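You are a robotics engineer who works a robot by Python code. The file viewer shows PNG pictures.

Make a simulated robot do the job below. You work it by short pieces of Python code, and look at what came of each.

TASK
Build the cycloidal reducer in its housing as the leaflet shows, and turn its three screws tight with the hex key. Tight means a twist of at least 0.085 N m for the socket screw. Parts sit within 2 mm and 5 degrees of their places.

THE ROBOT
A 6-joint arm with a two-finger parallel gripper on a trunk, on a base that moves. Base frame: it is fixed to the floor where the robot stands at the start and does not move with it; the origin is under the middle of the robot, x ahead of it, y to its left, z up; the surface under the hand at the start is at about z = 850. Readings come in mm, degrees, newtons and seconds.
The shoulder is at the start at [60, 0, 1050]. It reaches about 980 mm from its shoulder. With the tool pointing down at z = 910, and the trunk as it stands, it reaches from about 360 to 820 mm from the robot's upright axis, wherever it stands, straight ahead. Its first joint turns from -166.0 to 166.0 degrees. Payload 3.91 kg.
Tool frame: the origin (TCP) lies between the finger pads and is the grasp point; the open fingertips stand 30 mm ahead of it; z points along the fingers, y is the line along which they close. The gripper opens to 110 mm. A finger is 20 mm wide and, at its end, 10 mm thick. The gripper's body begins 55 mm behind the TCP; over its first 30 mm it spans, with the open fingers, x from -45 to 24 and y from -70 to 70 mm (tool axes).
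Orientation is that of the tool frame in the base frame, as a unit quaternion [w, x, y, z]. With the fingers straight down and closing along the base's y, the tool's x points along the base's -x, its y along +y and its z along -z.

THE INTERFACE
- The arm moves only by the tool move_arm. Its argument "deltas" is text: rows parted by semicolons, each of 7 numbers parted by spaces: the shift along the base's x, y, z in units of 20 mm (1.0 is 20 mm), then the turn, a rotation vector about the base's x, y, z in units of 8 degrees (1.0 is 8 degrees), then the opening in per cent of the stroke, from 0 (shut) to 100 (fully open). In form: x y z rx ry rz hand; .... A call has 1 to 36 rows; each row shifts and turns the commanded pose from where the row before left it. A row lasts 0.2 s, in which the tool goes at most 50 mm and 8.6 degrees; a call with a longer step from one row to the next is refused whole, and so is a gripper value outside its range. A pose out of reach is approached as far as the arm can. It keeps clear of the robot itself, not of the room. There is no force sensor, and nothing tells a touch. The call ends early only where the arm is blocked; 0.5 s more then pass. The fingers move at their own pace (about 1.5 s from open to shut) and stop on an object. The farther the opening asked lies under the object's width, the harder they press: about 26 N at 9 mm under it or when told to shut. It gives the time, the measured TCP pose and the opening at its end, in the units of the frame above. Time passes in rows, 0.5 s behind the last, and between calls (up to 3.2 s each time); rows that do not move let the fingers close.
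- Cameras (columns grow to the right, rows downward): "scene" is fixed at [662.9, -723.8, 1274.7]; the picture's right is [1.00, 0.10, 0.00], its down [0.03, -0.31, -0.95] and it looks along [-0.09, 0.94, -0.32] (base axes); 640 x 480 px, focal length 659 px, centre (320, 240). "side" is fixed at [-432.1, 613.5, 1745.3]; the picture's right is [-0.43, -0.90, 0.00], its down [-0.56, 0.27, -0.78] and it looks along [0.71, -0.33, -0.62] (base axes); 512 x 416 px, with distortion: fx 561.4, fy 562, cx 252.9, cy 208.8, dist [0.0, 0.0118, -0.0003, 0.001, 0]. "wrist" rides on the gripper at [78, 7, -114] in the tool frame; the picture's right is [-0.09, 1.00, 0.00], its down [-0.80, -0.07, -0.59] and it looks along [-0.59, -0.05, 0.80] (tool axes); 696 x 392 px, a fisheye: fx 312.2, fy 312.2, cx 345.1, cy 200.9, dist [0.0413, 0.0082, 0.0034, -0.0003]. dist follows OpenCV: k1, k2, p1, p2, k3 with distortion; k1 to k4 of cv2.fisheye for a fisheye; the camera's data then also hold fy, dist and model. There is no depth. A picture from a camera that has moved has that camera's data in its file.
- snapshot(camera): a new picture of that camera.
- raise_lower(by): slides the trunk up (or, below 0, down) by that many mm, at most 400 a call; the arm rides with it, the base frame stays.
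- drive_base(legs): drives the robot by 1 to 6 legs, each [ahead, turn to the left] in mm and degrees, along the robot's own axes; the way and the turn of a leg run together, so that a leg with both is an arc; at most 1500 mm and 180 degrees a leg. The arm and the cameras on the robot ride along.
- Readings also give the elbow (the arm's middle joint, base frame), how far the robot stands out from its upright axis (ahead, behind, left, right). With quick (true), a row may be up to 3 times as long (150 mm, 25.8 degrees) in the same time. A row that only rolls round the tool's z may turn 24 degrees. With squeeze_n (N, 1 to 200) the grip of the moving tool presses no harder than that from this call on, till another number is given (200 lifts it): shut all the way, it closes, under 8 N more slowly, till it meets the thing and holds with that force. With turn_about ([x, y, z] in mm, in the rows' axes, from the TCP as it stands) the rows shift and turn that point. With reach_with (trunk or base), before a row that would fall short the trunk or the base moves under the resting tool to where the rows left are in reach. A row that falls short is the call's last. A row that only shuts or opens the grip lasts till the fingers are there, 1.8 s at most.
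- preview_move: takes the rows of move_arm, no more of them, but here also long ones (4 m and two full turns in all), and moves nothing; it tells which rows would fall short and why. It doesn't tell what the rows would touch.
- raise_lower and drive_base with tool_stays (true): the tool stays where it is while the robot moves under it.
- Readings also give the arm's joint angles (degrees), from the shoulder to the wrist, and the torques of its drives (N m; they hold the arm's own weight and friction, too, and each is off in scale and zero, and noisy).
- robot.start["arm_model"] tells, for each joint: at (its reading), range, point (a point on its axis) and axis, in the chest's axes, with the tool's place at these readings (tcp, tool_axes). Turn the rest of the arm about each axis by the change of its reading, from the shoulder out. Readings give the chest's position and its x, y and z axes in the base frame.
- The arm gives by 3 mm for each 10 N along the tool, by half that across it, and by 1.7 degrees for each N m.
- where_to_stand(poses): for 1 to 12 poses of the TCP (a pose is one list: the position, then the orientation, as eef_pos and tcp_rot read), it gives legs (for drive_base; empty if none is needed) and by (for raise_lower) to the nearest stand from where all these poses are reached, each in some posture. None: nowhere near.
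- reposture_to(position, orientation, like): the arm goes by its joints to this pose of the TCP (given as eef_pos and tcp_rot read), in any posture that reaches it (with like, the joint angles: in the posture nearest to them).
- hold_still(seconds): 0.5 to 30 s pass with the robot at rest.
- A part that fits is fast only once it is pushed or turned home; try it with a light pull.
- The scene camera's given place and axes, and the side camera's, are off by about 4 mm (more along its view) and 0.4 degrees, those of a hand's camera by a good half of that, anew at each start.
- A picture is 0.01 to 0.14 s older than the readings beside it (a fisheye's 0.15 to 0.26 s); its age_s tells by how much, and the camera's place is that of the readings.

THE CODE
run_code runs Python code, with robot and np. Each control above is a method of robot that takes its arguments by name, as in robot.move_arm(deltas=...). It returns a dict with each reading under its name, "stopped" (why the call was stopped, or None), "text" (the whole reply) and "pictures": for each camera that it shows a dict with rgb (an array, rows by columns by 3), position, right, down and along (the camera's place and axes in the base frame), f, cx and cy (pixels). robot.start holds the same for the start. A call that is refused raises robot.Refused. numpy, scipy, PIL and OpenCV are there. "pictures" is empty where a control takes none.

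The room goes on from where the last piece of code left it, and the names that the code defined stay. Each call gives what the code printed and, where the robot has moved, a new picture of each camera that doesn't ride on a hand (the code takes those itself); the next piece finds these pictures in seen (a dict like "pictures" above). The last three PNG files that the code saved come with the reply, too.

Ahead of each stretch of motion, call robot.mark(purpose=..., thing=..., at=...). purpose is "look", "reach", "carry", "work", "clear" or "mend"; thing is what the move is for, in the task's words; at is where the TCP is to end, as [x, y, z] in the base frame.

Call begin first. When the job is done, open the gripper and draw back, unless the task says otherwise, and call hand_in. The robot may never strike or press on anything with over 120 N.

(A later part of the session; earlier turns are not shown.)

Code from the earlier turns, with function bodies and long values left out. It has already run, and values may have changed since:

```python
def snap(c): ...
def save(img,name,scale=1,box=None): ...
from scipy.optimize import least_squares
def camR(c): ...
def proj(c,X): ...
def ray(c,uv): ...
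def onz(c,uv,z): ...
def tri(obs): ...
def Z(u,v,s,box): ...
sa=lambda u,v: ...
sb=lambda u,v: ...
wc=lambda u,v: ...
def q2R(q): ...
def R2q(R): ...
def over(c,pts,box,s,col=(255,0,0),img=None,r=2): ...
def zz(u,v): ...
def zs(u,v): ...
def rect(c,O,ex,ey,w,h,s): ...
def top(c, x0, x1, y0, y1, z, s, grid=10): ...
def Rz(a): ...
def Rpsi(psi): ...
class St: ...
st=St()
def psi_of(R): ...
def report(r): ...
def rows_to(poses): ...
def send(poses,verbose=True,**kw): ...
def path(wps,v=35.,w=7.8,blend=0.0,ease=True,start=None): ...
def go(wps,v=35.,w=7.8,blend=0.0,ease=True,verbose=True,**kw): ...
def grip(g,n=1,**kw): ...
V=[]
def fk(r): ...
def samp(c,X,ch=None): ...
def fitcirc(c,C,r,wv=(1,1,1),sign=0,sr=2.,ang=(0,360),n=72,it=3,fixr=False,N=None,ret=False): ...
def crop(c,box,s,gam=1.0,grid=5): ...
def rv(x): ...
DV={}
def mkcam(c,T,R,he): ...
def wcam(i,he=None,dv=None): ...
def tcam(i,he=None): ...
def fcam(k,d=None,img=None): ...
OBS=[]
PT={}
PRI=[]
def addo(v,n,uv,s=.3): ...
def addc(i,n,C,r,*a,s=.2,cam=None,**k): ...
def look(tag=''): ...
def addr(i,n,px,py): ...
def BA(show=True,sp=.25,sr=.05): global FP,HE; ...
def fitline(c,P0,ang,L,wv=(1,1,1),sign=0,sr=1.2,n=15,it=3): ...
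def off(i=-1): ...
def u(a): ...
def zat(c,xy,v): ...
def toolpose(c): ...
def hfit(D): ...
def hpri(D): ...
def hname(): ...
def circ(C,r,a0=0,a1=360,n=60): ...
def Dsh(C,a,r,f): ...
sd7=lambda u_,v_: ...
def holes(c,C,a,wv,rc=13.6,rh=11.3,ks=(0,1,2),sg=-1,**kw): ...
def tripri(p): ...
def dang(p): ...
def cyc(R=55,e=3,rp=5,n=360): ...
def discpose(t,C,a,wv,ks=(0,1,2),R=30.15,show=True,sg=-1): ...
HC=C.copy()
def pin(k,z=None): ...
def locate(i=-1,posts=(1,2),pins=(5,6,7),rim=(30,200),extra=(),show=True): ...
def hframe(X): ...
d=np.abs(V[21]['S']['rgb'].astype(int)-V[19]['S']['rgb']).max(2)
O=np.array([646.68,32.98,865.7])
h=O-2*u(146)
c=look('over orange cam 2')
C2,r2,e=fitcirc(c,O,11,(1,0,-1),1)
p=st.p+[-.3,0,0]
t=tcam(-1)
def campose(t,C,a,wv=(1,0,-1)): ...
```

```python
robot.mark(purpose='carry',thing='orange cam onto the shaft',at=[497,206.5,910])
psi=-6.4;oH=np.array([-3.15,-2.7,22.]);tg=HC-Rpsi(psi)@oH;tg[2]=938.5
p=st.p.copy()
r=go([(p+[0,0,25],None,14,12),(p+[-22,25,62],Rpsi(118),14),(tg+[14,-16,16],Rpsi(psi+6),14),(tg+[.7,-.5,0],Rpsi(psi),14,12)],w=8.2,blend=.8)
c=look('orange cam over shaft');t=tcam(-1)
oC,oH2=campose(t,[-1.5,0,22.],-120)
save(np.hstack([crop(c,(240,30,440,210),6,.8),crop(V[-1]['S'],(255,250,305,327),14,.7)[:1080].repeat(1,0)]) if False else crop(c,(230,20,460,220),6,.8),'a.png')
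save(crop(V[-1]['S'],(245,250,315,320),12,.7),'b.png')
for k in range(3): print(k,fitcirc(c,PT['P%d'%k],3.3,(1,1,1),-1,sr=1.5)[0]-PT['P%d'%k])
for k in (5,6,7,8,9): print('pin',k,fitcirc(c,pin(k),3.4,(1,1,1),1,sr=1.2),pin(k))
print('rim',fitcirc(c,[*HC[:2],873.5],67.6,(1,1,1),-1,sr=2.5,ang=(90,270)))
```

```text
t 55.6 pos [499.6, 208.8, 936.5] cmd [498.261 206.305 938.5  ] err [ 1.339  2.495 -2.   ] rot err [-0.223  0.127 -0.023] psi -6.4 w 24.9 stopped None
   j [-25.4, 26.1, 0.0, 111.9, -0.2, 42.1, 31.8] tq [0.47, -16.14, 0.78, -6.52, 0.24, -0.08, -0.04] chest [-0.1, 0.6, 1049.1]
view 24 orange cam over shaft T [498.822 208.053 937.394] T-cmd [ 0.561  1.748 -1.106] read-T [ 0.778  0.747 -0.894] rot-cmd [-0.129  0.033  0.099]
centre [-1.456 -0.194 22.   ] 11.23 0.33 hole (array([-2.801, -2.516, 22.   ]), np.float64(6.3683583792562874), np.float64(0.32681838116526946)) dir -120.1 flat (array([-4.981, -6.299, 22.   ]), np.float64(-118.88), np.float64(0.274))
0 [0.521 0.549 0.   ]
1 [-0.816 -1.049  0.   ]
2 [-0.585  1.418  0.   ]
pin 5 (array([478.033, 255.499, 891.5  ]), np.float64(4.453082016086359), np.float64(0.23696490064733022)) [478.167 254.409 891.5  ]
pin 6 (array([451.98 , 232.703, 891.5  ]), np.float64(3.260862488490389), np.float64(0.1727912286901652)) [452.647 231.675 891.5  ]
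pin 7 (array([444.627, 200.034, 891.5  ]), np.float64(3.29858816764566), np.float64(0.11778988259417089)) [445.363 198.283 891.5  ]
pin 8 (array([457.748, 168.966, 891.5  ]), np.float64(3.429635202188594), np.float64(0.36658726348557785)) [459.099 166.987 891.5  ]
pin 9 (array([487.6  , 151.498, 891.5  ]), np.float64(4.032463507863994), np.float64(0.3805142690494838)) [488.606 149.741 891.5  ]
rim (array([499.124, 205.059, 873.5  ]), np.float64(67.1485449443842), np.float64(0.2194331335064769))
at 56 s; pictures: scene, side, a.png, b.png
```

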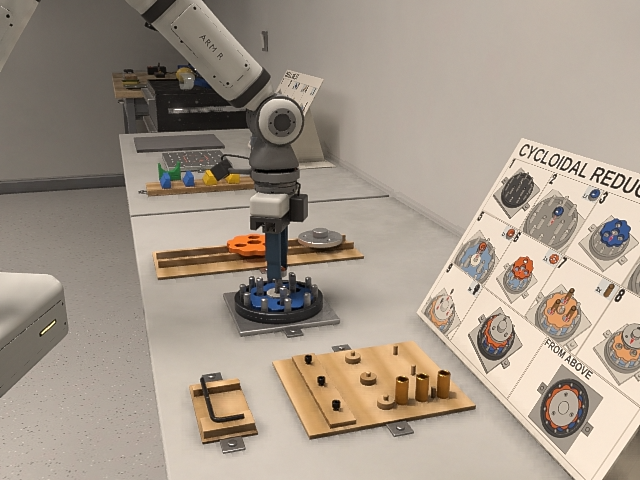

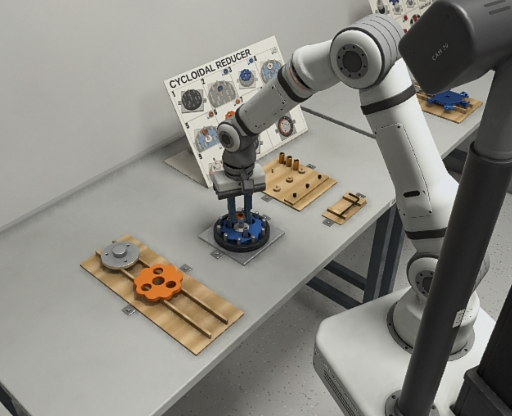

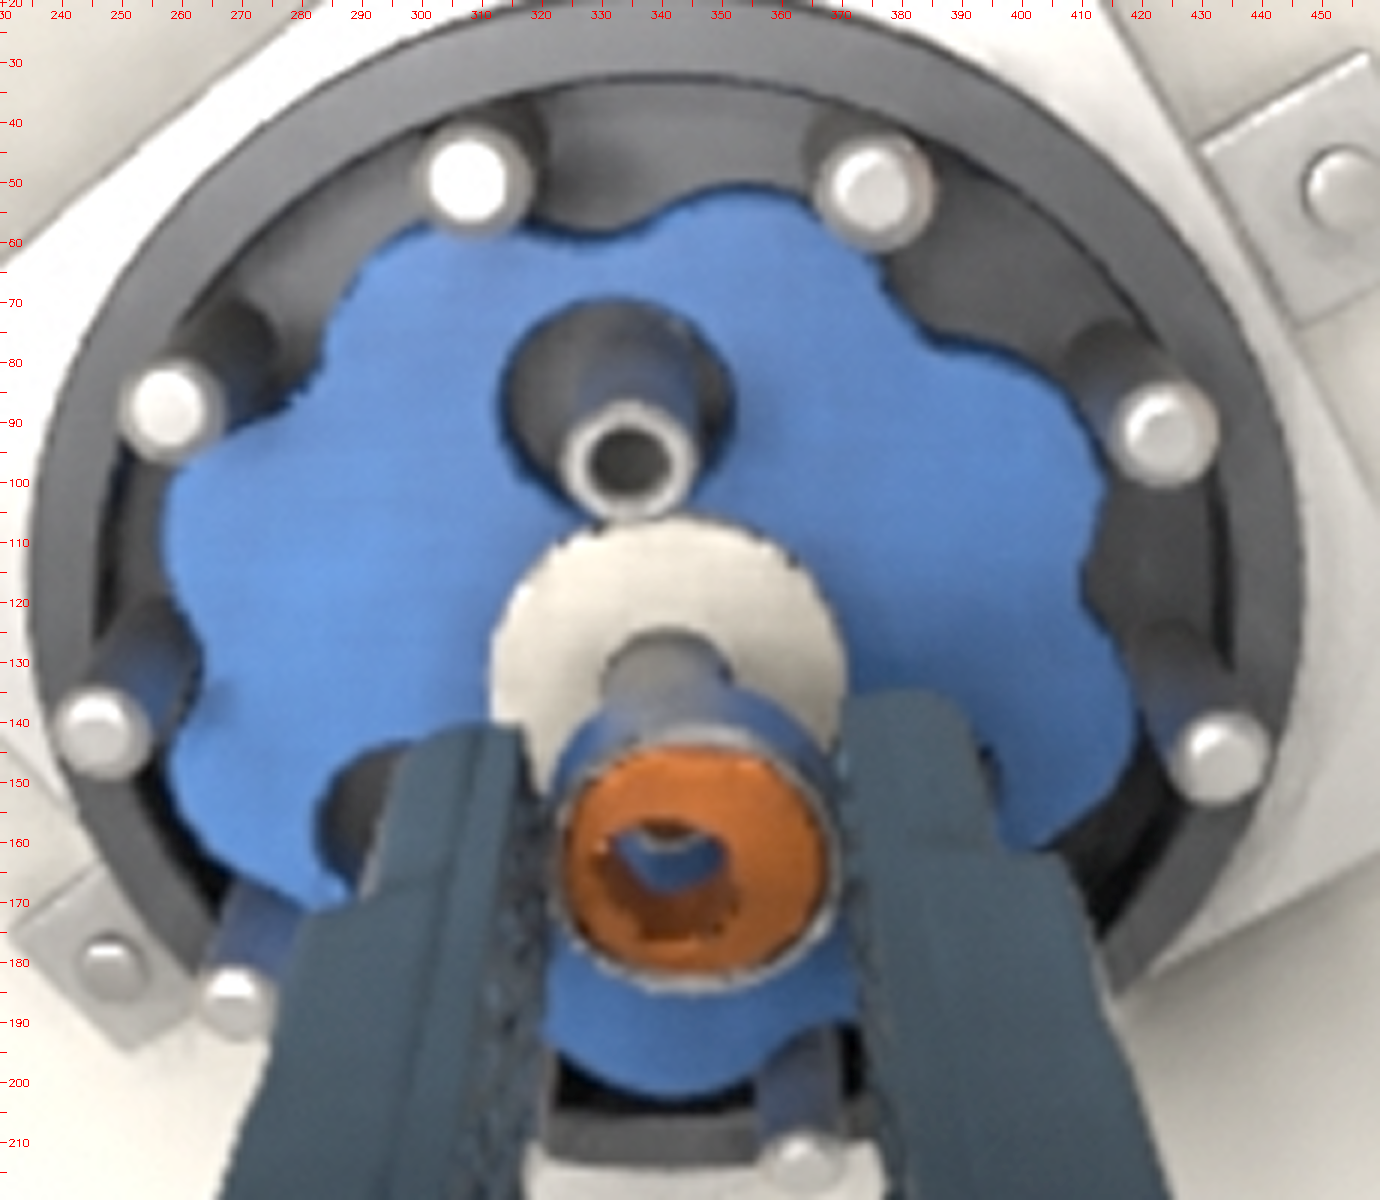

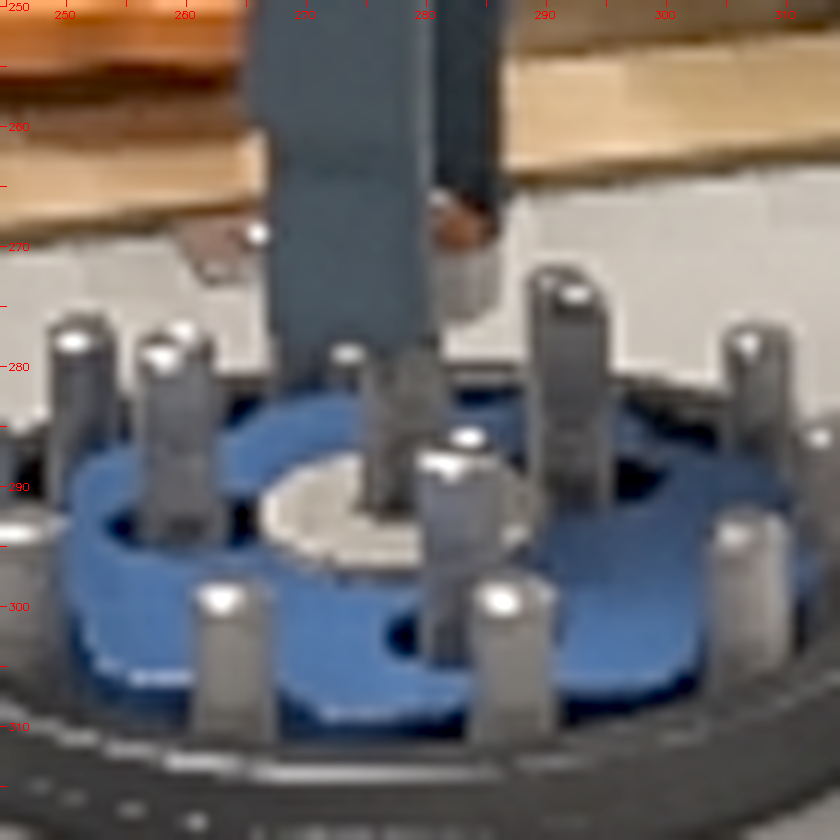

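```python
OBS[:]=[o for o in OBS if not(o[1].startswith('pin') and o[0]!=0)]
OBS[:]=[(o[0],o[1],o[2],.6) if o[1].startswith('pin') else o for o in OBS]
DV[24]=np.array([.8,-1.5,1,0,0,0]);DV[12]=np.array([-.5,-.1,0,0,0,0])
def addhousing(i,pins,posts,rim=None):
    c=wcam(i);out=[]
    for k in pins:
        X=pin(k);C2,r2,e=fitcirc(c,X,3.35,(1,1,1),1,sr=.9)
        if e<.2 and abs(r2-3.35)<.25: addo(i,'pin%d'%k,proj(c,C2)[0],.25);out.append(k)
    for k in posts:
        X=PT['P%d'%k];C2,r2,e=fitcirc(c,X,3.3,(1,1,1),-1,sr=1.2)
        if e<.3 and abs(r2-3.3)<.3: addo(i,'P%d'%k,proj(c,C2)[0],.3);out.append('P%d'%k)
    print(i,out)
for i in(5,6): addhousing(i,(3,4,5,6,7),())
for i in(7,8,13,14,18,19,20): addhousing(i,(3,4,5,6,7),(1,2))
addhousing(24,(4,5,6,7,8,9),(2,))
for n,X in(('sc1',PT['sc1']),): pass
PRI.append(lambda D:[(abs(hfit(D)[1].mean())-30)/.03,(abs(hfit(D)[2].mean())-55)/.05])
# tray marks seen from the turned hand
for n,X,r_ in(('pedB',[646,-6,863.5],9.6),('pedA',[624.2,43.8,863.5],9.6)): PT[n]=np.array(X,float)
for i in(21,22,23):
    c=wcam(i)
    for n in('sc1','sc2'):
        if (i,n)==(21,'sc2'): continue
        C2,r2,e=fitcirc(c,PT[n],3.0,(1,1,1),-1,sr=1.2);print(i,n,C2-PT[n],r2,e)
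BA(show=['P','pin0','pin5','sc','tc','bd_c'],sp=.6,sr=.08)
C,zp,zq,Q=hfit(PT);HC=C.copy();HA=np.degrees(np.angle(zq.mean()))%360;ZP=Q[:,2].mean();print(HC,HA,ZP,abs(zp.mean()),abs(zq.mean()))
c=wcam(24);print(c['T'],off(24),'shaft in tool',c['Rt'].T@(np.array([*HC[:2],903])-c['T']))
```

```text
5 [4, 6, 7]
6 [4, 5, 6, 7]
7 [5, 6, 7, 'P2']
8 [4, 5, 6, 7, 'P1']
13 [4, 5, 6, 7, 'P1']
14 [5, 6, 'P1']
18 [4, 5, 6, 7, 'P1', 'P2']
19 [4, 5, 6, 7, 'P1', 'P2']
20 [4, 5, 6, 7]
24 [6, 7, 8, 'P2']
21 sc1 [-0.462  0.05   0.   ] 4.11579608129647 0.40921965277979694
22 sc1 [0.615 0.692 0.   ] 1.6965266601833389 0.6579698050829009
22 sc2 [-1.655 -0.388  0.   ] 3.8812272440679427 0.3383692790351615
23 sc1 [-1.187  0.428  0.   ] 3.130295235334297 0.5818301556121293
23 sc2 [-1.354 -0.111  0.   ] 3.755008742330725 0.2801099292871412
cost 90.6 HE [-1.747 -0.228 -0.547  0.143 -0.258 -0.055] +- [0.326 0.317 0.589 0.101 0.102 0.07 ] 
FP [ 9.505  1.055 30.062] S [-1.02   2.071  0.453 -0.001  0.481  0.423] D [-5.816  3.278  3.27  -0.117 -0.021 -0.04 ]
 dv 0 [-0.133  0.519  0.112  0.02  -0.001 -0.001]
 dv 1 [-0.179  0.034  0.102  0.     0.028  0.132]
 dv 2 [-0.406 -0.312 -0.089  0.032  0.015 -0.047]
 dv 3 [-0.551  0.54  -0.632 -0.003  0.012 -0.005]
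 dv 4 [-0.128  0.218 -0.2    0.001 -0.003 -0.023]
 dv 5 [ 0.707 -0.333 -1.251 -0.015 -0.037 -0.042]
 dv 6 [ 0.516 -0.945  0.171  0.01  -0.029 -0.036]
 dv 7 [ 0.283  0.703 -0.207  0.003 -0.007 -0.024]
 dv 8 [ 0.032 -0.159 -0.049 -0.014  0.002  0.024]
 dv 9 [-0.398 -0.662 -0.146 -0.014  0.007 -0.019]
 dv 13 [-0.386  0.902  0.586  0.01   0.009  0.007]
 dv 14 [-0.038  0.353  0.717  0.01  -0.012 -0.066]
 dv 18 [ 0.08  -0.39  -0.276 -0.005 -0.014 -0.019]
 dv 19 [-0.045  0.097  0.667  0.006 -0.001 -0.   ]
 dv 20 [ 0.27   0.327 -0.284 -0.014  0.008  0.05 ]
 dv 24 [ 0.564 -1.321  0.537 -0.027 -0.006  0.077]
  P0 [512.19  176.165 898.984] +- [0.219 0.257 0.617]
  P1 [517.955 227.929 898.962] +- [0.22  0.255 0.617]
  P2 [470.322 206.962 898.998] +- [0.215 0.262 0.617]
  bd_c [292.351 384.6   879.088] +- [0.469 0.566 0.808]
  pin0 [522.235 153.353 890.737] +- [0.233 0.266 0.623]
  pin5 [478.005 253.898 890.751] +- [0.231 0.26  0.623]
  sc1 [568.913  20.44  871.   ] +- [0.413 0.385 0.684]
  sc2 [590.813 -29.845 870.997] +- [0.402 0.437 0.686]
  sc3 [612.539 -80.232 871.015] +- [0.46  0.587 0.686]
  tc1 [520.643  31.864 854.417] +- [0.462 0.397 0.692]
  tc2 [ 588.023 -123.243  854.433] +- [0.508 0.618 0.694]
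  tc3 [703.757 111.036 854.435] +- [0.463 0.47  0.696]
finger res [ 0.357  0.141  0.502  0.02  -0.028 -0.12  -0.222  0.07  -0.426  0.041  0.166 -0.162 -0.147 -0.016  0.216  0.086] [-0.207 -0.262 -0.507 -0.523  0.445  0.095  0.802 -0.086 -0.757  0.175  0.053 -0.022 -0.344  0.137]
  bad 24 pin8 [0.031 0.92 ]
[500.156 203.686 898.981] 293.68781989386906 890.7368441248311 30.041597528080803 54.953235797869155
[499.386 206.732 937.931] [ 1.125  0.427 -0.569] shaft in tool [-1.102 -2.849 34.939]
at 56 s; pictures: none, as the robot has not moved
```

```python
def pin(k,z=None): X=HC+55.0*u(HA+36*k);X[2]=ZP if z is None else z;return X
rc=[fitcirc(wcam(i),[*HC[:2],873.5],67.5,(1,1,1),-1,sr=2,ang=(30,200) if i!=24 else (90,270)) for i in(6,7,13,18,19,24)]
for x in rc: print(x[0]-HC,x[1])
RIMR=np.mean([x[1] for x in rc])
def locate(i=-1,posts=(1,2),pins=None,rim=True,extra=(),show=True):
    i=i%len(V);ps=psi_of(V[i]['cR'])
    if pins is None: pins=[k for k in range(10) if abs((HA+36*k-ps)%360-180)<80]
    for it in range(3):
        c=wcam(i);ob=[];txt=''
        L=[('P%d'%k,PT['P%d'%k],3.3,(1,1,1),-1,dict(sr=1.3),.3) for k in posts]+[('pin%d'%k,pin(k),3.35,(1,1,1),1,dict(sr=1.2 if it==0 else .8),.25) for k in pins]
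        if rim: L.append(('rim',np.array([HC[0],HC[1],873.5]),RIMR,(1,1,1),-1,dict(sr=2.,ang=(ps+95,ps+265),fixr=True),.3))
        for n,X,r_,wv,sg,kw,s_ in L+list(extra):
            C2,r2,e=fitcirc(c,X,r_,wv,sg,**kw)
            if it and (e>.33 or abs(r2-r_)>.35): continue
            ob.append((np.array(X,float),proj(c,C2)[0],s_*max(1,e/.15)));txt+='%s %s; '%(n,np.round((C2-X)[:2],2))
        def res(d):
            cc=wcam(i,None,d);return np.concatenate([((proj(cc,X)[0]-uv)/s) for X,uv,s in ob]+[d/np.array([.7,.7,.5,.08,.08,.1])])
        s=least_squares(res,DV.get(i,np.zeros(6)),loss='soft_l1',f_scale=2);DV[i]=s.x
    c=wcam(i)
    if show: print(txt,'\nlocated',i,'dv',s.x,'T',c['T'],'off',c['T']-V[i]['cp'],'psi %.2f'%psi_of(c['Rt']),'cost %.1f'%s.cost)
    return c
r=go([(st.p+[-1.6,.05,-1],None,14)],v=3)
look('orange cam trimmed');c=locate(posts=(2,));t=tcam(-1)
print('shaft in tool',c['Rt'].T@(np.array([*HC[:2],902.5])-c['T']))
box=(310,110,380,190)
im=crop(c,box,12,.6); im=over(c,Dsh([*HC[:2],901.3],HA,6,3.5),box,12,img=im,r=1.5); im=over(c,Dsh([*HC[:2],877.7],HA,6,3.5),box,12,img=im,r=1.5)
im=over(t,Dsh([-3,-2.65,22],-120,6.4,4),box,12,(0,255,0),img=im,r=1.5);im=over(t,Dsh([-3,-2.65,32],-120,6.4,4),box,12,(255,255,0),img=im,r=1.5)
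save(np.hstack([im,crop(c,box,12,.6)]),'a.png')
```

```text
[  0.312   0.246 -25.481] 67.74153153280153
[  0.356   0.424 -25.481] 67.54199584435248
[  0.065   0.915 -25.481] 67.2771187199393
[  0.229   0.45  -25.481] 67.5724089869958
[  0.221   0.555 -25.481] 67.42741732762615
[ -0.273  -0.004 -25.481] 67.36364468366314
t 56.4 pos [496.0, 207.0, 936.7] cmd [496.661 206.355 937.5  ] err [-0.661  0.645 -0.8  ] rot err [-0.102  0.235 -0.023] psi -6.4 w 24.9 stopped None
   j [-25.4, 25.9, 0.0, 112.4, -0.1, 41.8, 31.8] tq [-0.23, -15.48, 0.87, -6.92, 0.1, 0.04, 0.07] chest [-0.0, 0.5, 1049.1]
view 25 orange cam trimmed T [496.17  207.406 937.392] T-cmd [-0.491  1.051 -0.108] read-T [-0.17  -0.406 -0.692] rot-cmd [-0.083  0.082  0.054]
P2 [0.31 0.11]; pin5 [0.28 0.01]; pin6 [0.07 0.02]; pin7 [-0.11 -0.04]; pin8 [-0.23 -0.09]; rim [-0.6   0.32];  
located 25 dv [-0.269 -0.405 -0.569 -0.019 -0.018  0.086] T [495.901 207.001 936.823] off [-0.76   0.646 -0.677] psi -6.26 cost 6.0
shaft in tool [-4.623 -2.766 34.324]
at 56 s; pictures: scene, side, a.png
```

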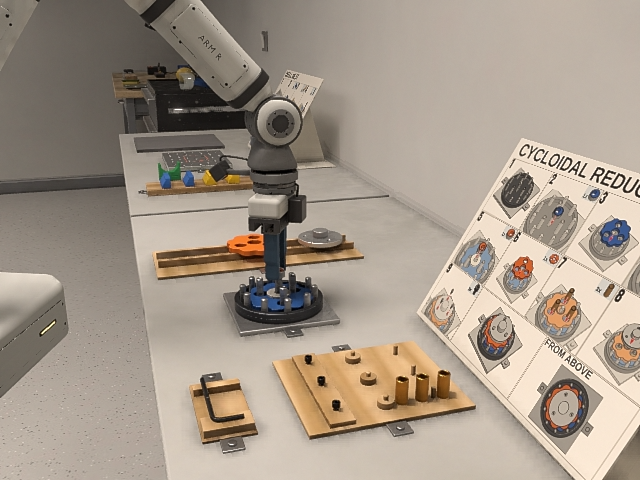

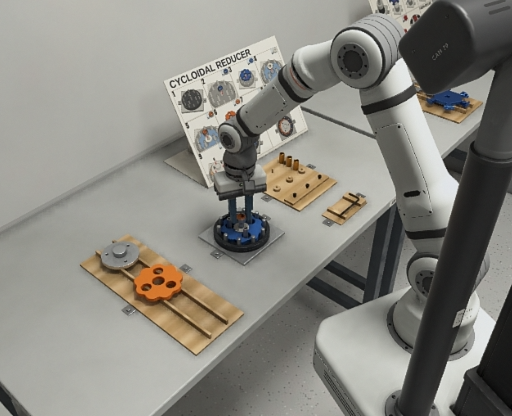

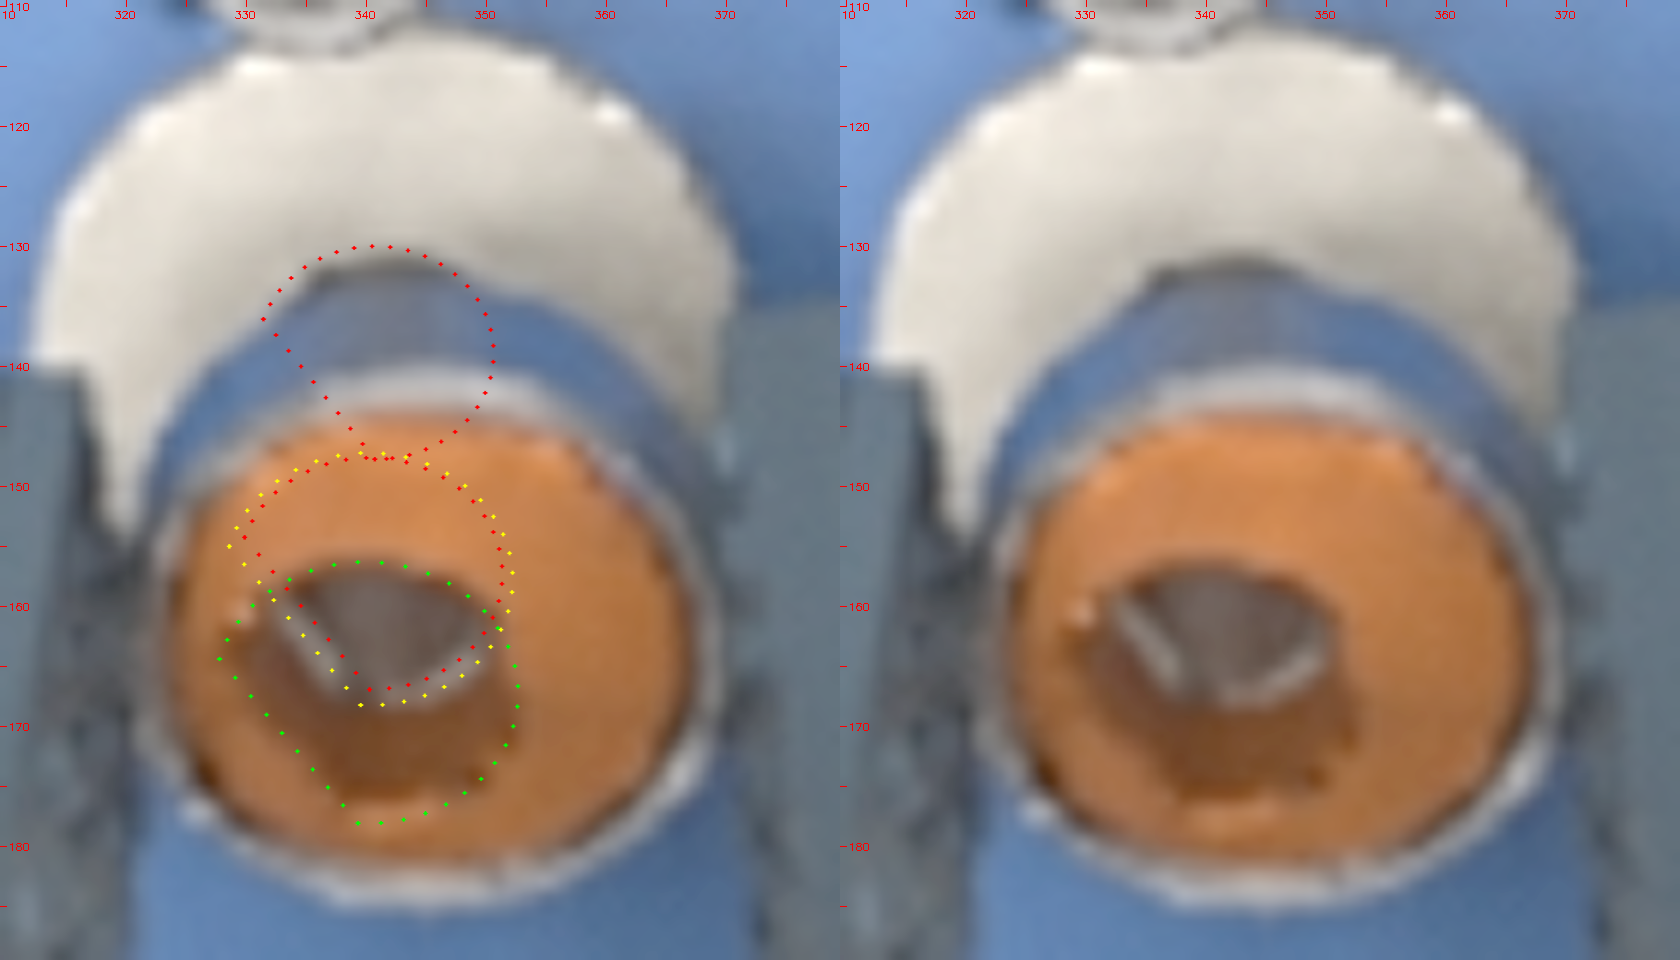

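```python
r=go([(st.p+[1.3,-.15,-.5],None,14),(st.p+[1.3,-.15,-1.2],None,14)],v=1)
look('orange cam trimmed');c=locate(posts=(2,));t=tcam(-1)
print('shaft in tool',c['Rt'].T@(np.array([*HC[:2],902.5])-c['T']))
im=crop(c,box,12,.6); im=over(c,Dsh([*HC[:2],901.3],HA,6,3.5),box,12,img=im,r=1.5); im=over(c,Dsh([*HC[:2],877.7],HA,6,3.5),box,12,img=im,r=1.5)
im=over(t,Dsh([-3,-2.65,22],-120,6.4,4),box,12,(0,255,0),img=im,r=1.5);im=over(t,Dsh([-3,-2.65,32],-120,6.4,4),box,12,(255,255,0),img=im,r=1.5)
save(np.hstack([im,crop(c,box,12,.6)]),'a.png')
```

```text
t 57.4 pos [498.0, 207.4, 933.9] cmd [497.961 206.205 936.3  ] err [ 0.039  1.195 -2.4  ] rot err [-0.108  0.121 -0.023] psi -6.4 w 24.9 stopped None
   j [-25.3, 26.2, 0.0, 112.2, -0.2, 41.7, 31.7] tq [-0.11, -15.95, 0.77, -6.72, 0.13, -0.02, 0.04] chest [-0.1, 0.6, 1049.1]
view 26 orange cam trimmed T [497.454 207.191 935.099] T-cmd [-0.507  0.986 -1.201] read-T [ 0.546  0.209 -1.199] rot-cmd [-0.115  0.052  0.074]
P2 [0.19 0.04]; pin5 [0.51 0.06]; pin6 [-0.01 -0.05]; pin7 [-0.07 -0.01]; pin8 [-0.23  0.03]; rim [-0.37  0.21];  
located 26 dv [ 0.262 -0.264 -0.217 -0.028 -0.013  0.095] T [497.716 206.927 934.882] off [-0.245  0.722 -1.418] psi -6.23 cost 5.3
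shaft in tool [-2.79  -2.875 32.388]
at 57 s; pictures: scene, side, a.png
```

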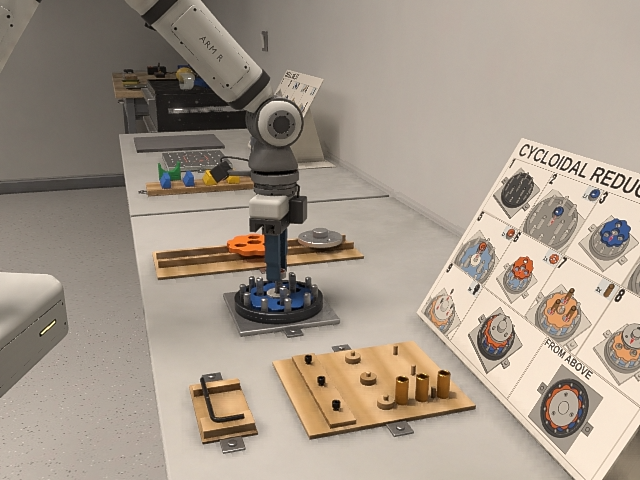

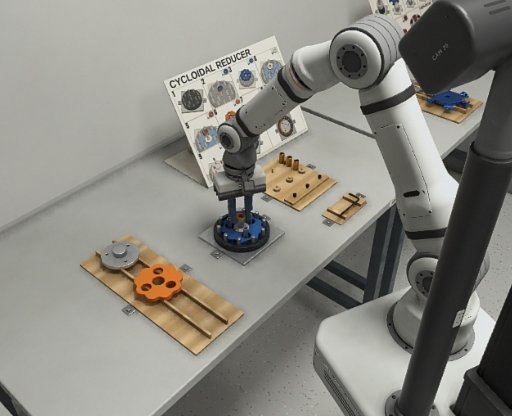

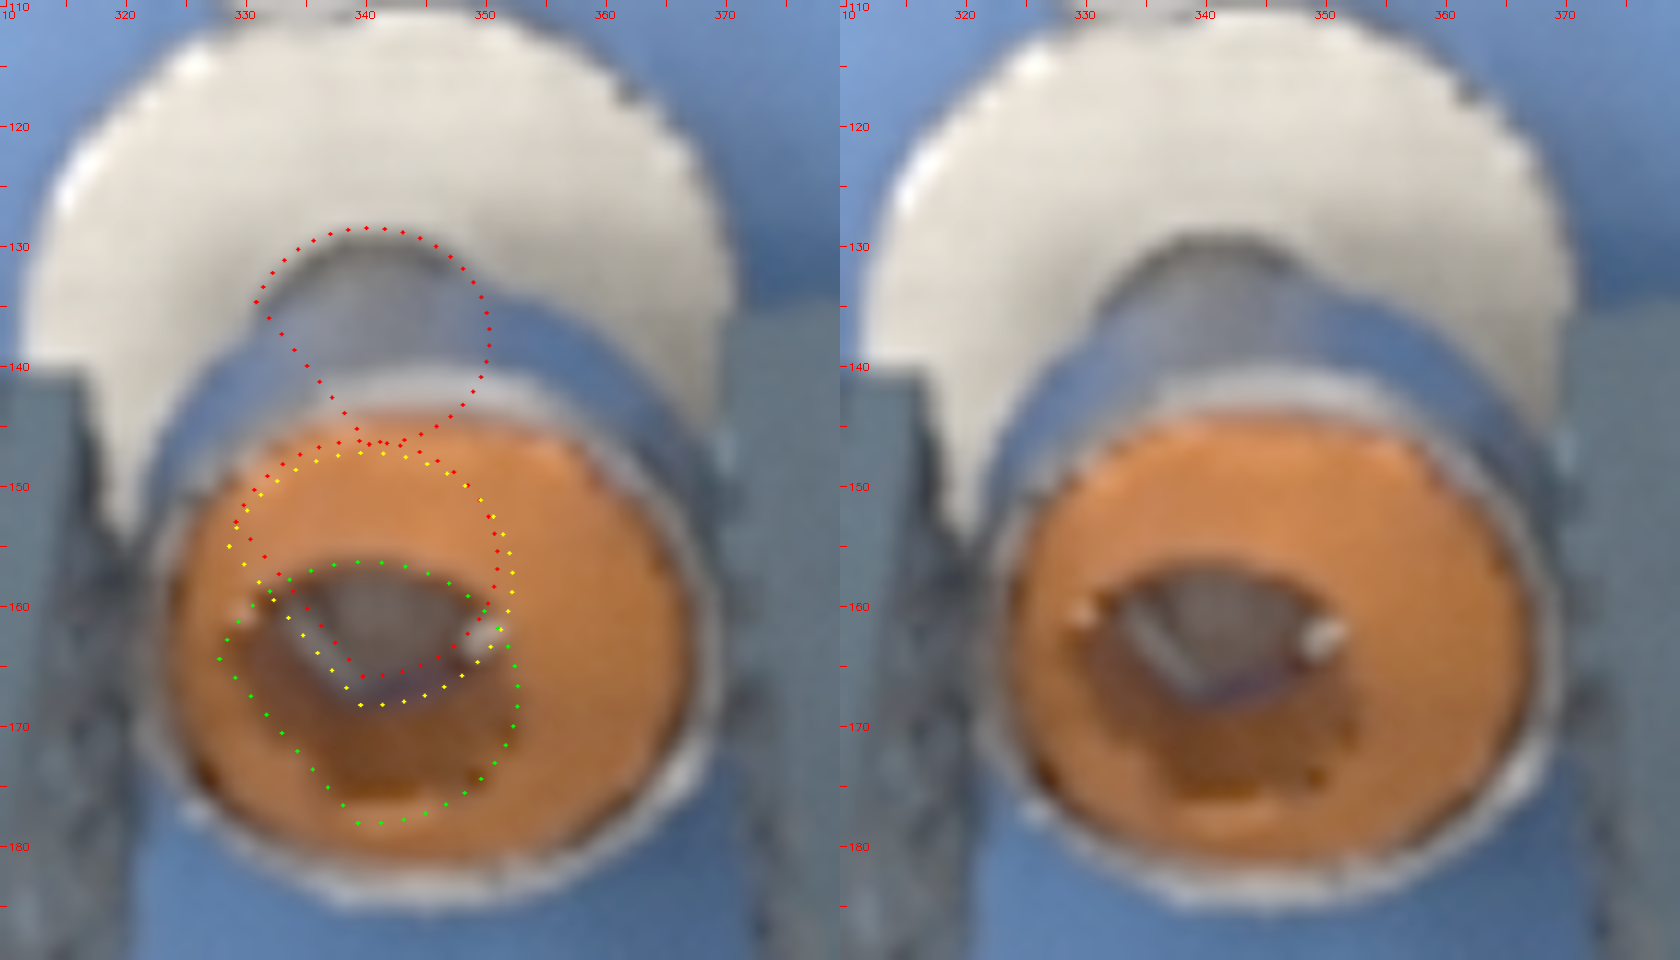

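```python
r=go([(st.p+[0,0,-8],None,14)],v=2.5)
look('orange cam entering');c=locate(posts=(2,));t=tcam(-1)
print('shaft in tool',c['Rt'].T@(np.array([*HC[:2],902.5])-c['T']))
oC2,_=campose(t,[-1.5,0,22.],-120)
a=crop(c,box,10,.6)
if c['T'][2]-st.p[2]<1.5 and np.abs(oC2-oC).max()<.6:
    p=st.p.copy()
    r=go([([p[0],p[1],914],None,14,6),([p[0],p[1],907.5],None,14,3)])
    look('orange cam down');c=locate(posts=(2,));t=tcam(-1)
    print('shaft in tool',c['Rt'].T@(np.array([*HC[:2],902.5])-c['T']))
    print(fitcirc(t,[-1.5,0,22.],11,(1,0,-1),1,ang=(-120,120)))
save(np.hstack([a,crop(c,(290,110,400,210),8,.7)]),'a.png')
```

```text
t 58.9 pos [497.8, 206.5, 926.8] cmd [497.961 206.205 928.3  ] err [-0.161  0.295 -1.5  ] rot err [-0.216  0.242 -0.023] psi -6.4 w 24.9 stopped None
   j [-25.3, 27.1, 0.0, 112.4, -0.2, 40.7, 31.7] tq [-1.63, -15.35, 0.77, -7.14, 0.44, -0.22, 0.03] chest [-0.1, 0.4, 1049.1]
view 27 orange cam entering T [497.536 206.539 926.951] T-cmd [-0.426  0.334 -1.349] read-T [ 0.264 -0.039 -0.151] rot-cmd [-0.164  0.106  0.084]
P2 [0.31 0.17]; pin5 [ 0.37 -0.03]; pin6 [ 0.05 -0.08]; pin7 [-0.1  0. ]; pin8 [-0.12  0.02]; rim [-0.36  0.24];  
located 27 dv [ 0.751  0.378  0.119 -0.018 -0.013  0.084] T [498.287 206.917 927.07 ] off [ 0.326  0.712 -1.23 ] psi -6.23 cost 4.9
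shaft in tool [-2.24  -2.928 24.577]
centre [-1.21  -0.122 22.   ] 11.02 0.27 hole (array([-2.424, -2.585, 22.   ]), np.float64(6.313180302788018), np.float64(0.26420580400847155)) dir -116.2 flat (array([-4.748, -6.249, 22.   ]), np.float64(-121.12), np.float64(0.07))
t 60.4 pos [498.8, 207.2, 911.2] cmd [497.961 206.205 907.5  ] err [0.839 0.995 3.7  ] rot err [-0.114  0.006 -0.023] psi -6.4 w 24.9 stopped None
   j [-25.3, 28.8, 0.0, 112.8, -0.2, 38.4, 31.7] tq [-1.57, -9.99, 0.88, -4.07, 0.66, -0.56, -0.03] chest [-1.6, -0.0, 1049.9]
view 28 orange cam down T [498.024 206.759 911.036] T-cmd [0.063 0.554 3.536] read-T [0.776 0.441 0.164] rot-cmd [-0.066 -0.061  0.068]
P2 [0.16 0.14]; pin5 [0.35 0.03]; pin6 [ 0.08 -0.02]; pin7 [-0.03 -0.03]; pin8 [-0.11  0.05];  
located 28 dv [ 0.039  0.169  0.066 -0.022  0.003  0.09 ] T [498.062 206.928 911.102] off [0.101 0.723 3.602] psi -6.24 cost 2.3
shaft in tool [-2.423 -2.983  8.609]
(array([-0.964, -0.095, 22.   ]), np.float64(10.941807896349458), np.float64(0.26254004340756976))
at 60 s; pictures: scene, side, a.png
```

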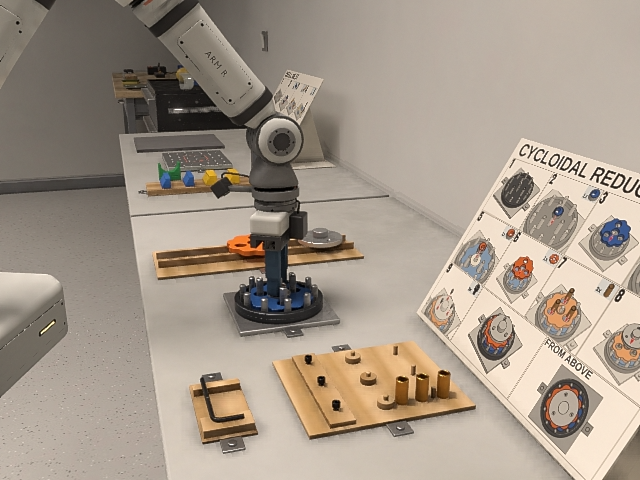

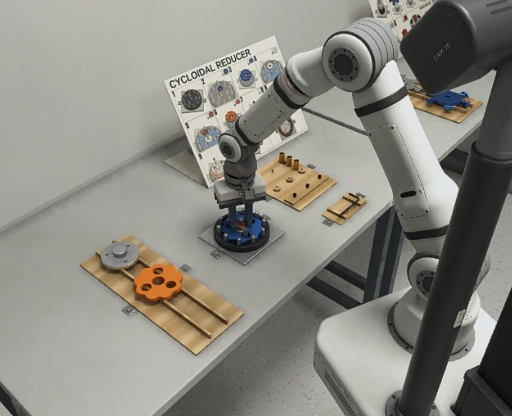

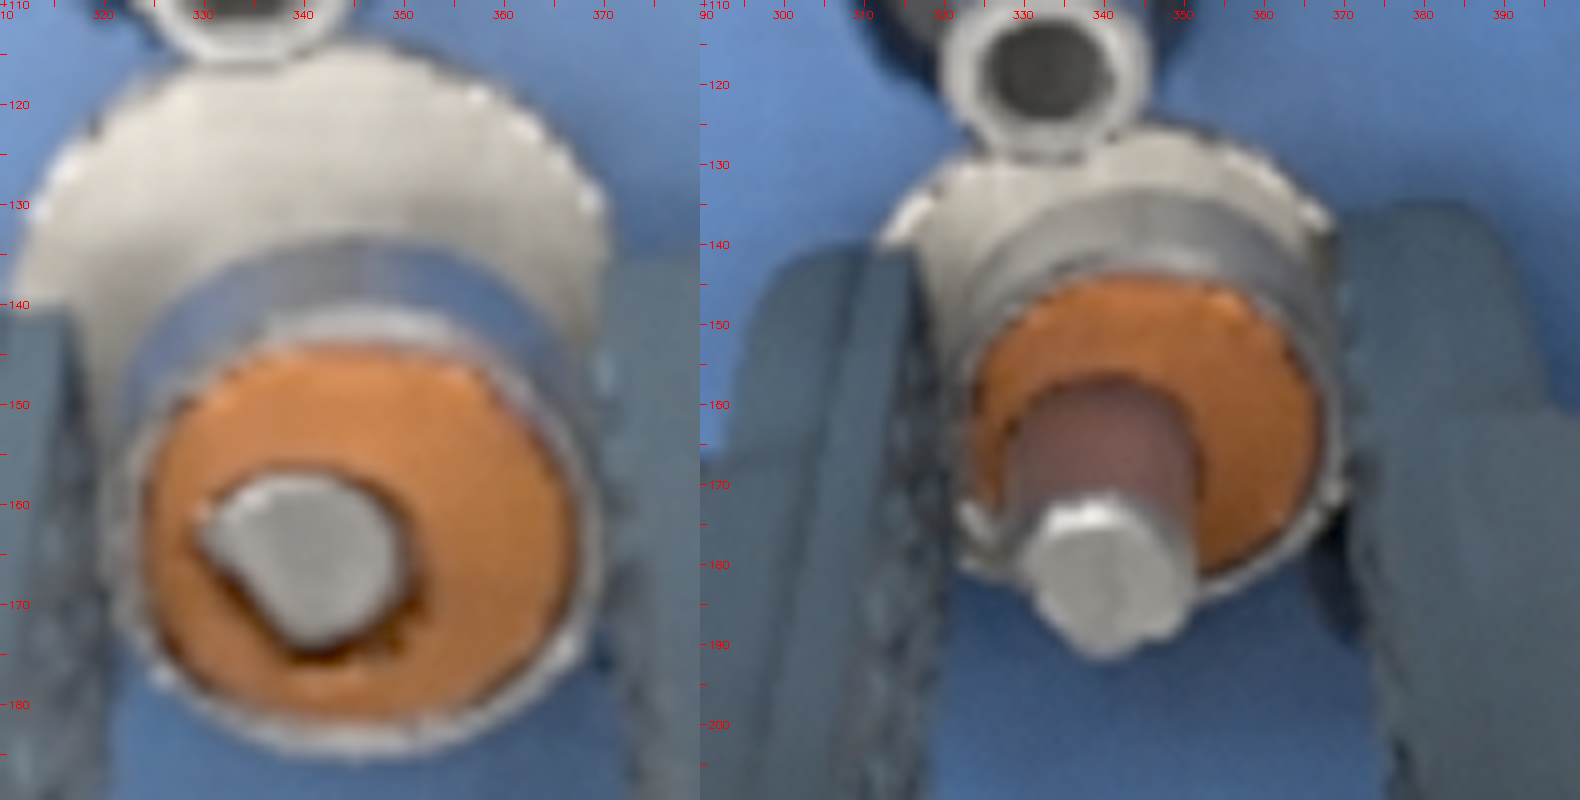

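```python
robot.mark(purpose='clear',thing='orange cam',at=[498,206,945])
p=st.p.copy()
send([(p+[0,0,2.5],st.R,14),(p+[0,0,3],st.R,30.5),(p+[0,0,3.5],st.R,30.5)],verbose=False)
robot.mark(purpose='reach',thing='orange disc',at=[417,437.7,901])
a=dang('od')+120;print(a,PT['od_c']);psi=a-360
h=PT['od_c']+3*u(a);h[2]=930
r=go([([p[0],p[1],942],None,30.5,16),(np.array([p[0]-14,p[1]+40,962]),Rpsi(-8),110),(h+[12,-30,25],Rpsi(psi),110),(h,None,110,18)],v=33,blend=.7)
c=look('over orange disc'); save(V[-1],'a.png',2)
oD,oa=discpose(c,PT['od_c'],a,(1,.3,-.7),R=30)
print(c['Rt'].T@(oD-c['T']))
```

```text
343.47867959716433 [414.013 438.515 879.085]
t 64.5 pos [417.8, 438.8, 928.9] cmd [416.89  437.662 930.   ] err [ 0.91   1.138 -1.1  ] rot err [-0.13  -0.097  0.196] psi -16.3 w 109.5 stopped None
   j [-50.9, 35.7, 0.0, 96.1, -0.2, 48.2, 67.3] tq [0.38, -19.79, 0.99, -6.8, 0.24, -0.13, -0.02] chest [-0.2, -1.5, 1049.9]
view 29 over orange disc T [417.171 438.265 929.603] T-cmd [ 0.281  0.604 -0.397] read-T [ 0.629  0.535 -0.703] rot-cmd [-0.112 -0.115  0.211]
disc [414.784 438.093 878.946] ang 343.37 res [ 0.049  0.009  0.019  0.116 -0.109 -0.028  0.044 -0.085] [np.float64(13.35), np.float64(11.08), np.float64(11.03), np.float64(10.98)]
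[ 2.368 -0.769 50.652]
at 64 s; pictures: scene, side, a.png
```

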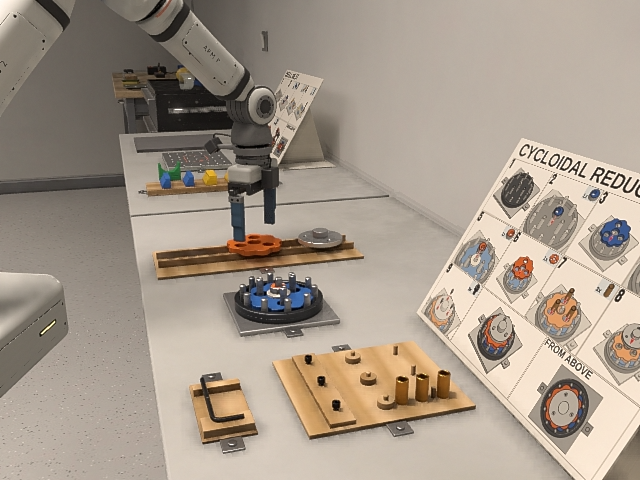

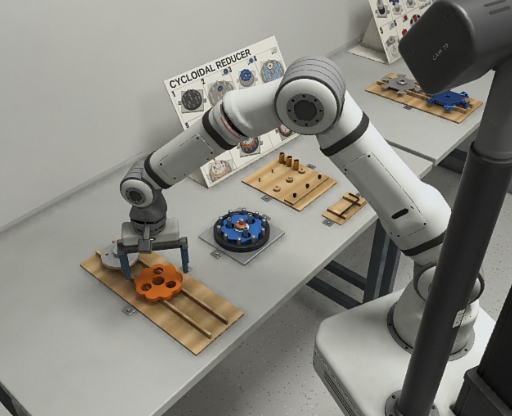

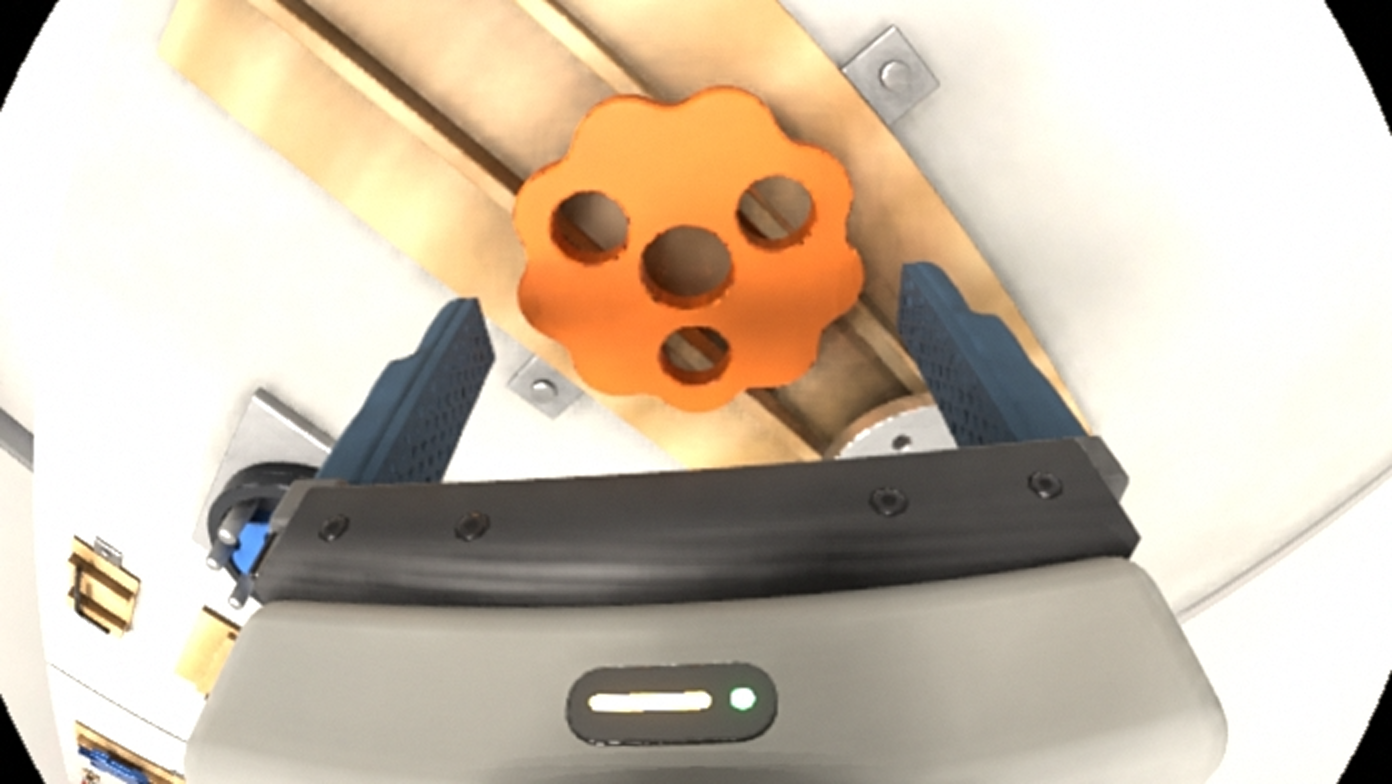

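```python
_fk=fk
def fk(r):
    r=dict(r);ch=np.array(r['chest position'])
    if np.abs(ch-[0,.5,1049.2]).max()<4: r['chest position']=[-.1,.55,1049.15]
    return _fk(r)
p=st.p+.6*u(a)-.6*u(a+90);p[2]=901.3
r=send(path([(p,Rpsi(psi-.2),110)],v=9)+[(p,Rpsi(psi-.2),93)])
look('orange disc gripped');t=tcam(-1)
dC,da=discpose(t,[3,0,22],180,(1,.3,-.7),R=30)
save(V[-1],'a.png',2)
```

```text
t 66.4 pos [419.0, 437.5, 899.0] cmd [417.294 436.916 901.3  ] err [ 1.706  0.584 -2.3  ] rot err [-0.017 -0.113 -0.074] psi -16.8 w 102.6 stopped None
   j [-50.7, 38.3, 0.0, 96.8, -0.2, 44.9, 67.6] tq [0.13, -19.54, 0.89, -7.03, 0.09, -0.11, 0.07] chest [-0.2, -1.4, 1049.8]
view 30 orange disc gripped T [418.096 437.667 899.616] T-cmd [ 0.801  0.751 -1.684] read-T [ 0.904 -0.167 -0.616] rot-cmd [-0.045 -0.109 -0.04 ]
disc [ 4.28  -0.224 20.369] ang 179.76 res [ 0.183 -0.527  0.088  0.203 -0.136  0.054 -0.125  0.279] [np.float64(13.61), np.float64(11.14), np.float64(11.0), np.float64(11.11)]
at 66 s; pictures: scene, side, a.png
```

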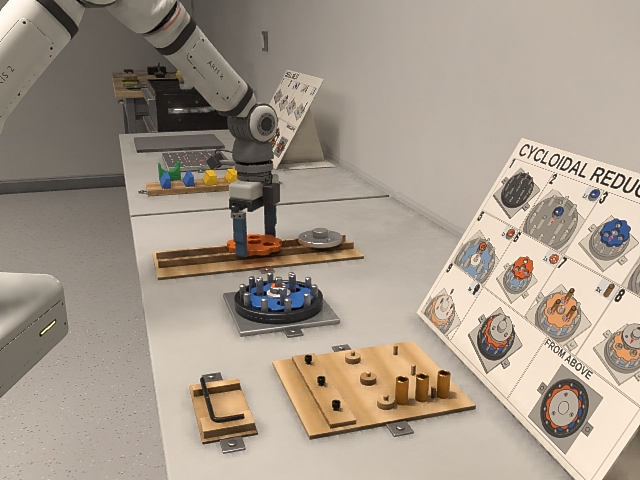

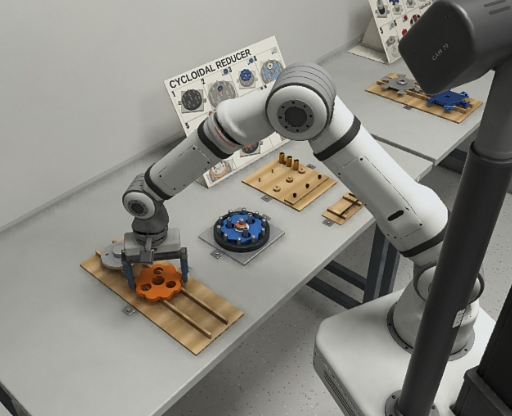

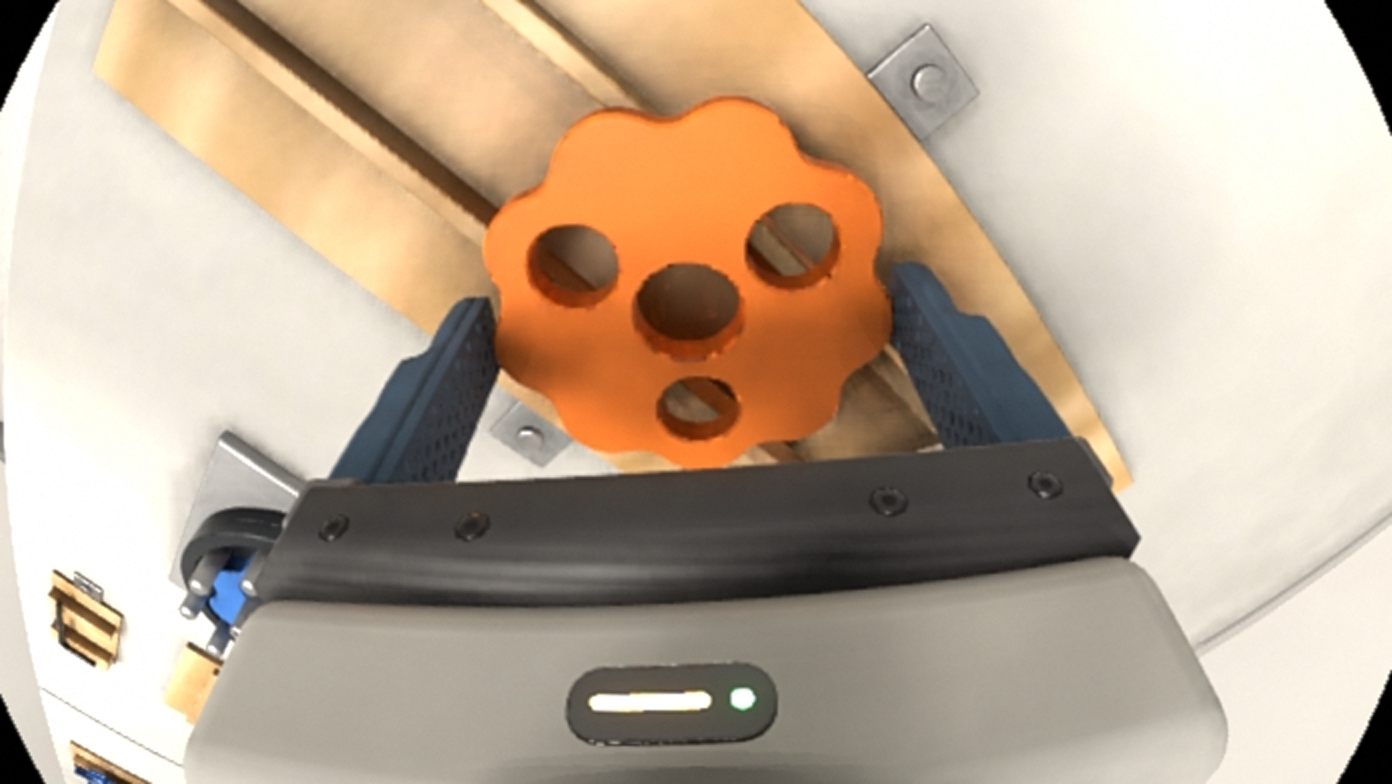

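```python
robot.mark(purpose='carry',thing='orange disc into the housing',at=[500.7,202.5,909])
psi=HA-360-.2
tg=HC-3*u(HA)-Rpsi(psi)@[4.3,-.1,0];tg[2]=937.5
p=st.p.copy()
r=go([(p+[0,0,20],None,93,10),(p+[14,-40,56],Rpsi(-26),93,25),(tg+[-10,24,17],Rpsi(psi),93,28),(tg+[.3,-.5,0],None,93,12)],blend=.8)
look('orange disc over housing');c=locate(posts=());t=tcam(-1)
dC,da=discpose(t,dC,da,(1,.3,-.7),R=30)
print('disc centre in housing',hframe(c['T']+c['Rt']@dC),'turn',psi_of(c['Rt'])-(da-180)+360-HA)
save(crop(c,(220,10,470,245),6,.7),'a.png')
```

```text
t 69.9 pos [501.6, 202.2, 937.0] cmd [501.056 202.029 937.5  ] err [ 0.544  0.171 -0.5  ] rot err [0.063 0.096 0.022] psi -66.5 w 102.6 stopped None
   j [-24.5, 26.3, 0.0, 111.8, 0.4, 42.0, 90.7] tq [-0.15, -16.03, 0.87, -6.55, 0.07, -0.14, 0.09] chest [-0.1, -1.4, 1049.8]
view 31 orange disc over housing T [501.42  201.911 937.229] T-cmd [ 0.364 -0.118 -0.271] read-T [ 0.18   0.289 -0.229] rot-cmd [0.106 0.11  0.029]
pin4 [ 0.02 -0.33]; pin5 [ 0.02 -0.15]; pin6 [-0.07 -0.01]; rim [0.33 0.65];  
located 31 dv [-0.502  2.331  0.097 -0.011  0.009 -0.023] T [500.917 204.241 937.326] off [-0.138  2.212 -0.174] psi -66.51 cost 9.0
disc [ 4.076 -0.074 20.75 ] ang 179.87 res [-0.55  -0.138  0.21   0.169  0.245 -0.029  0.108  0.015] [np.float64(13.54), np.float64(11.07), np.float64(11.02), np.float64(11.01)]
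disc centre in housing [ -4.328   0.834 916.587] turn -0.06737195841509447
at 70 s; pictures: scene, side, a.png
```

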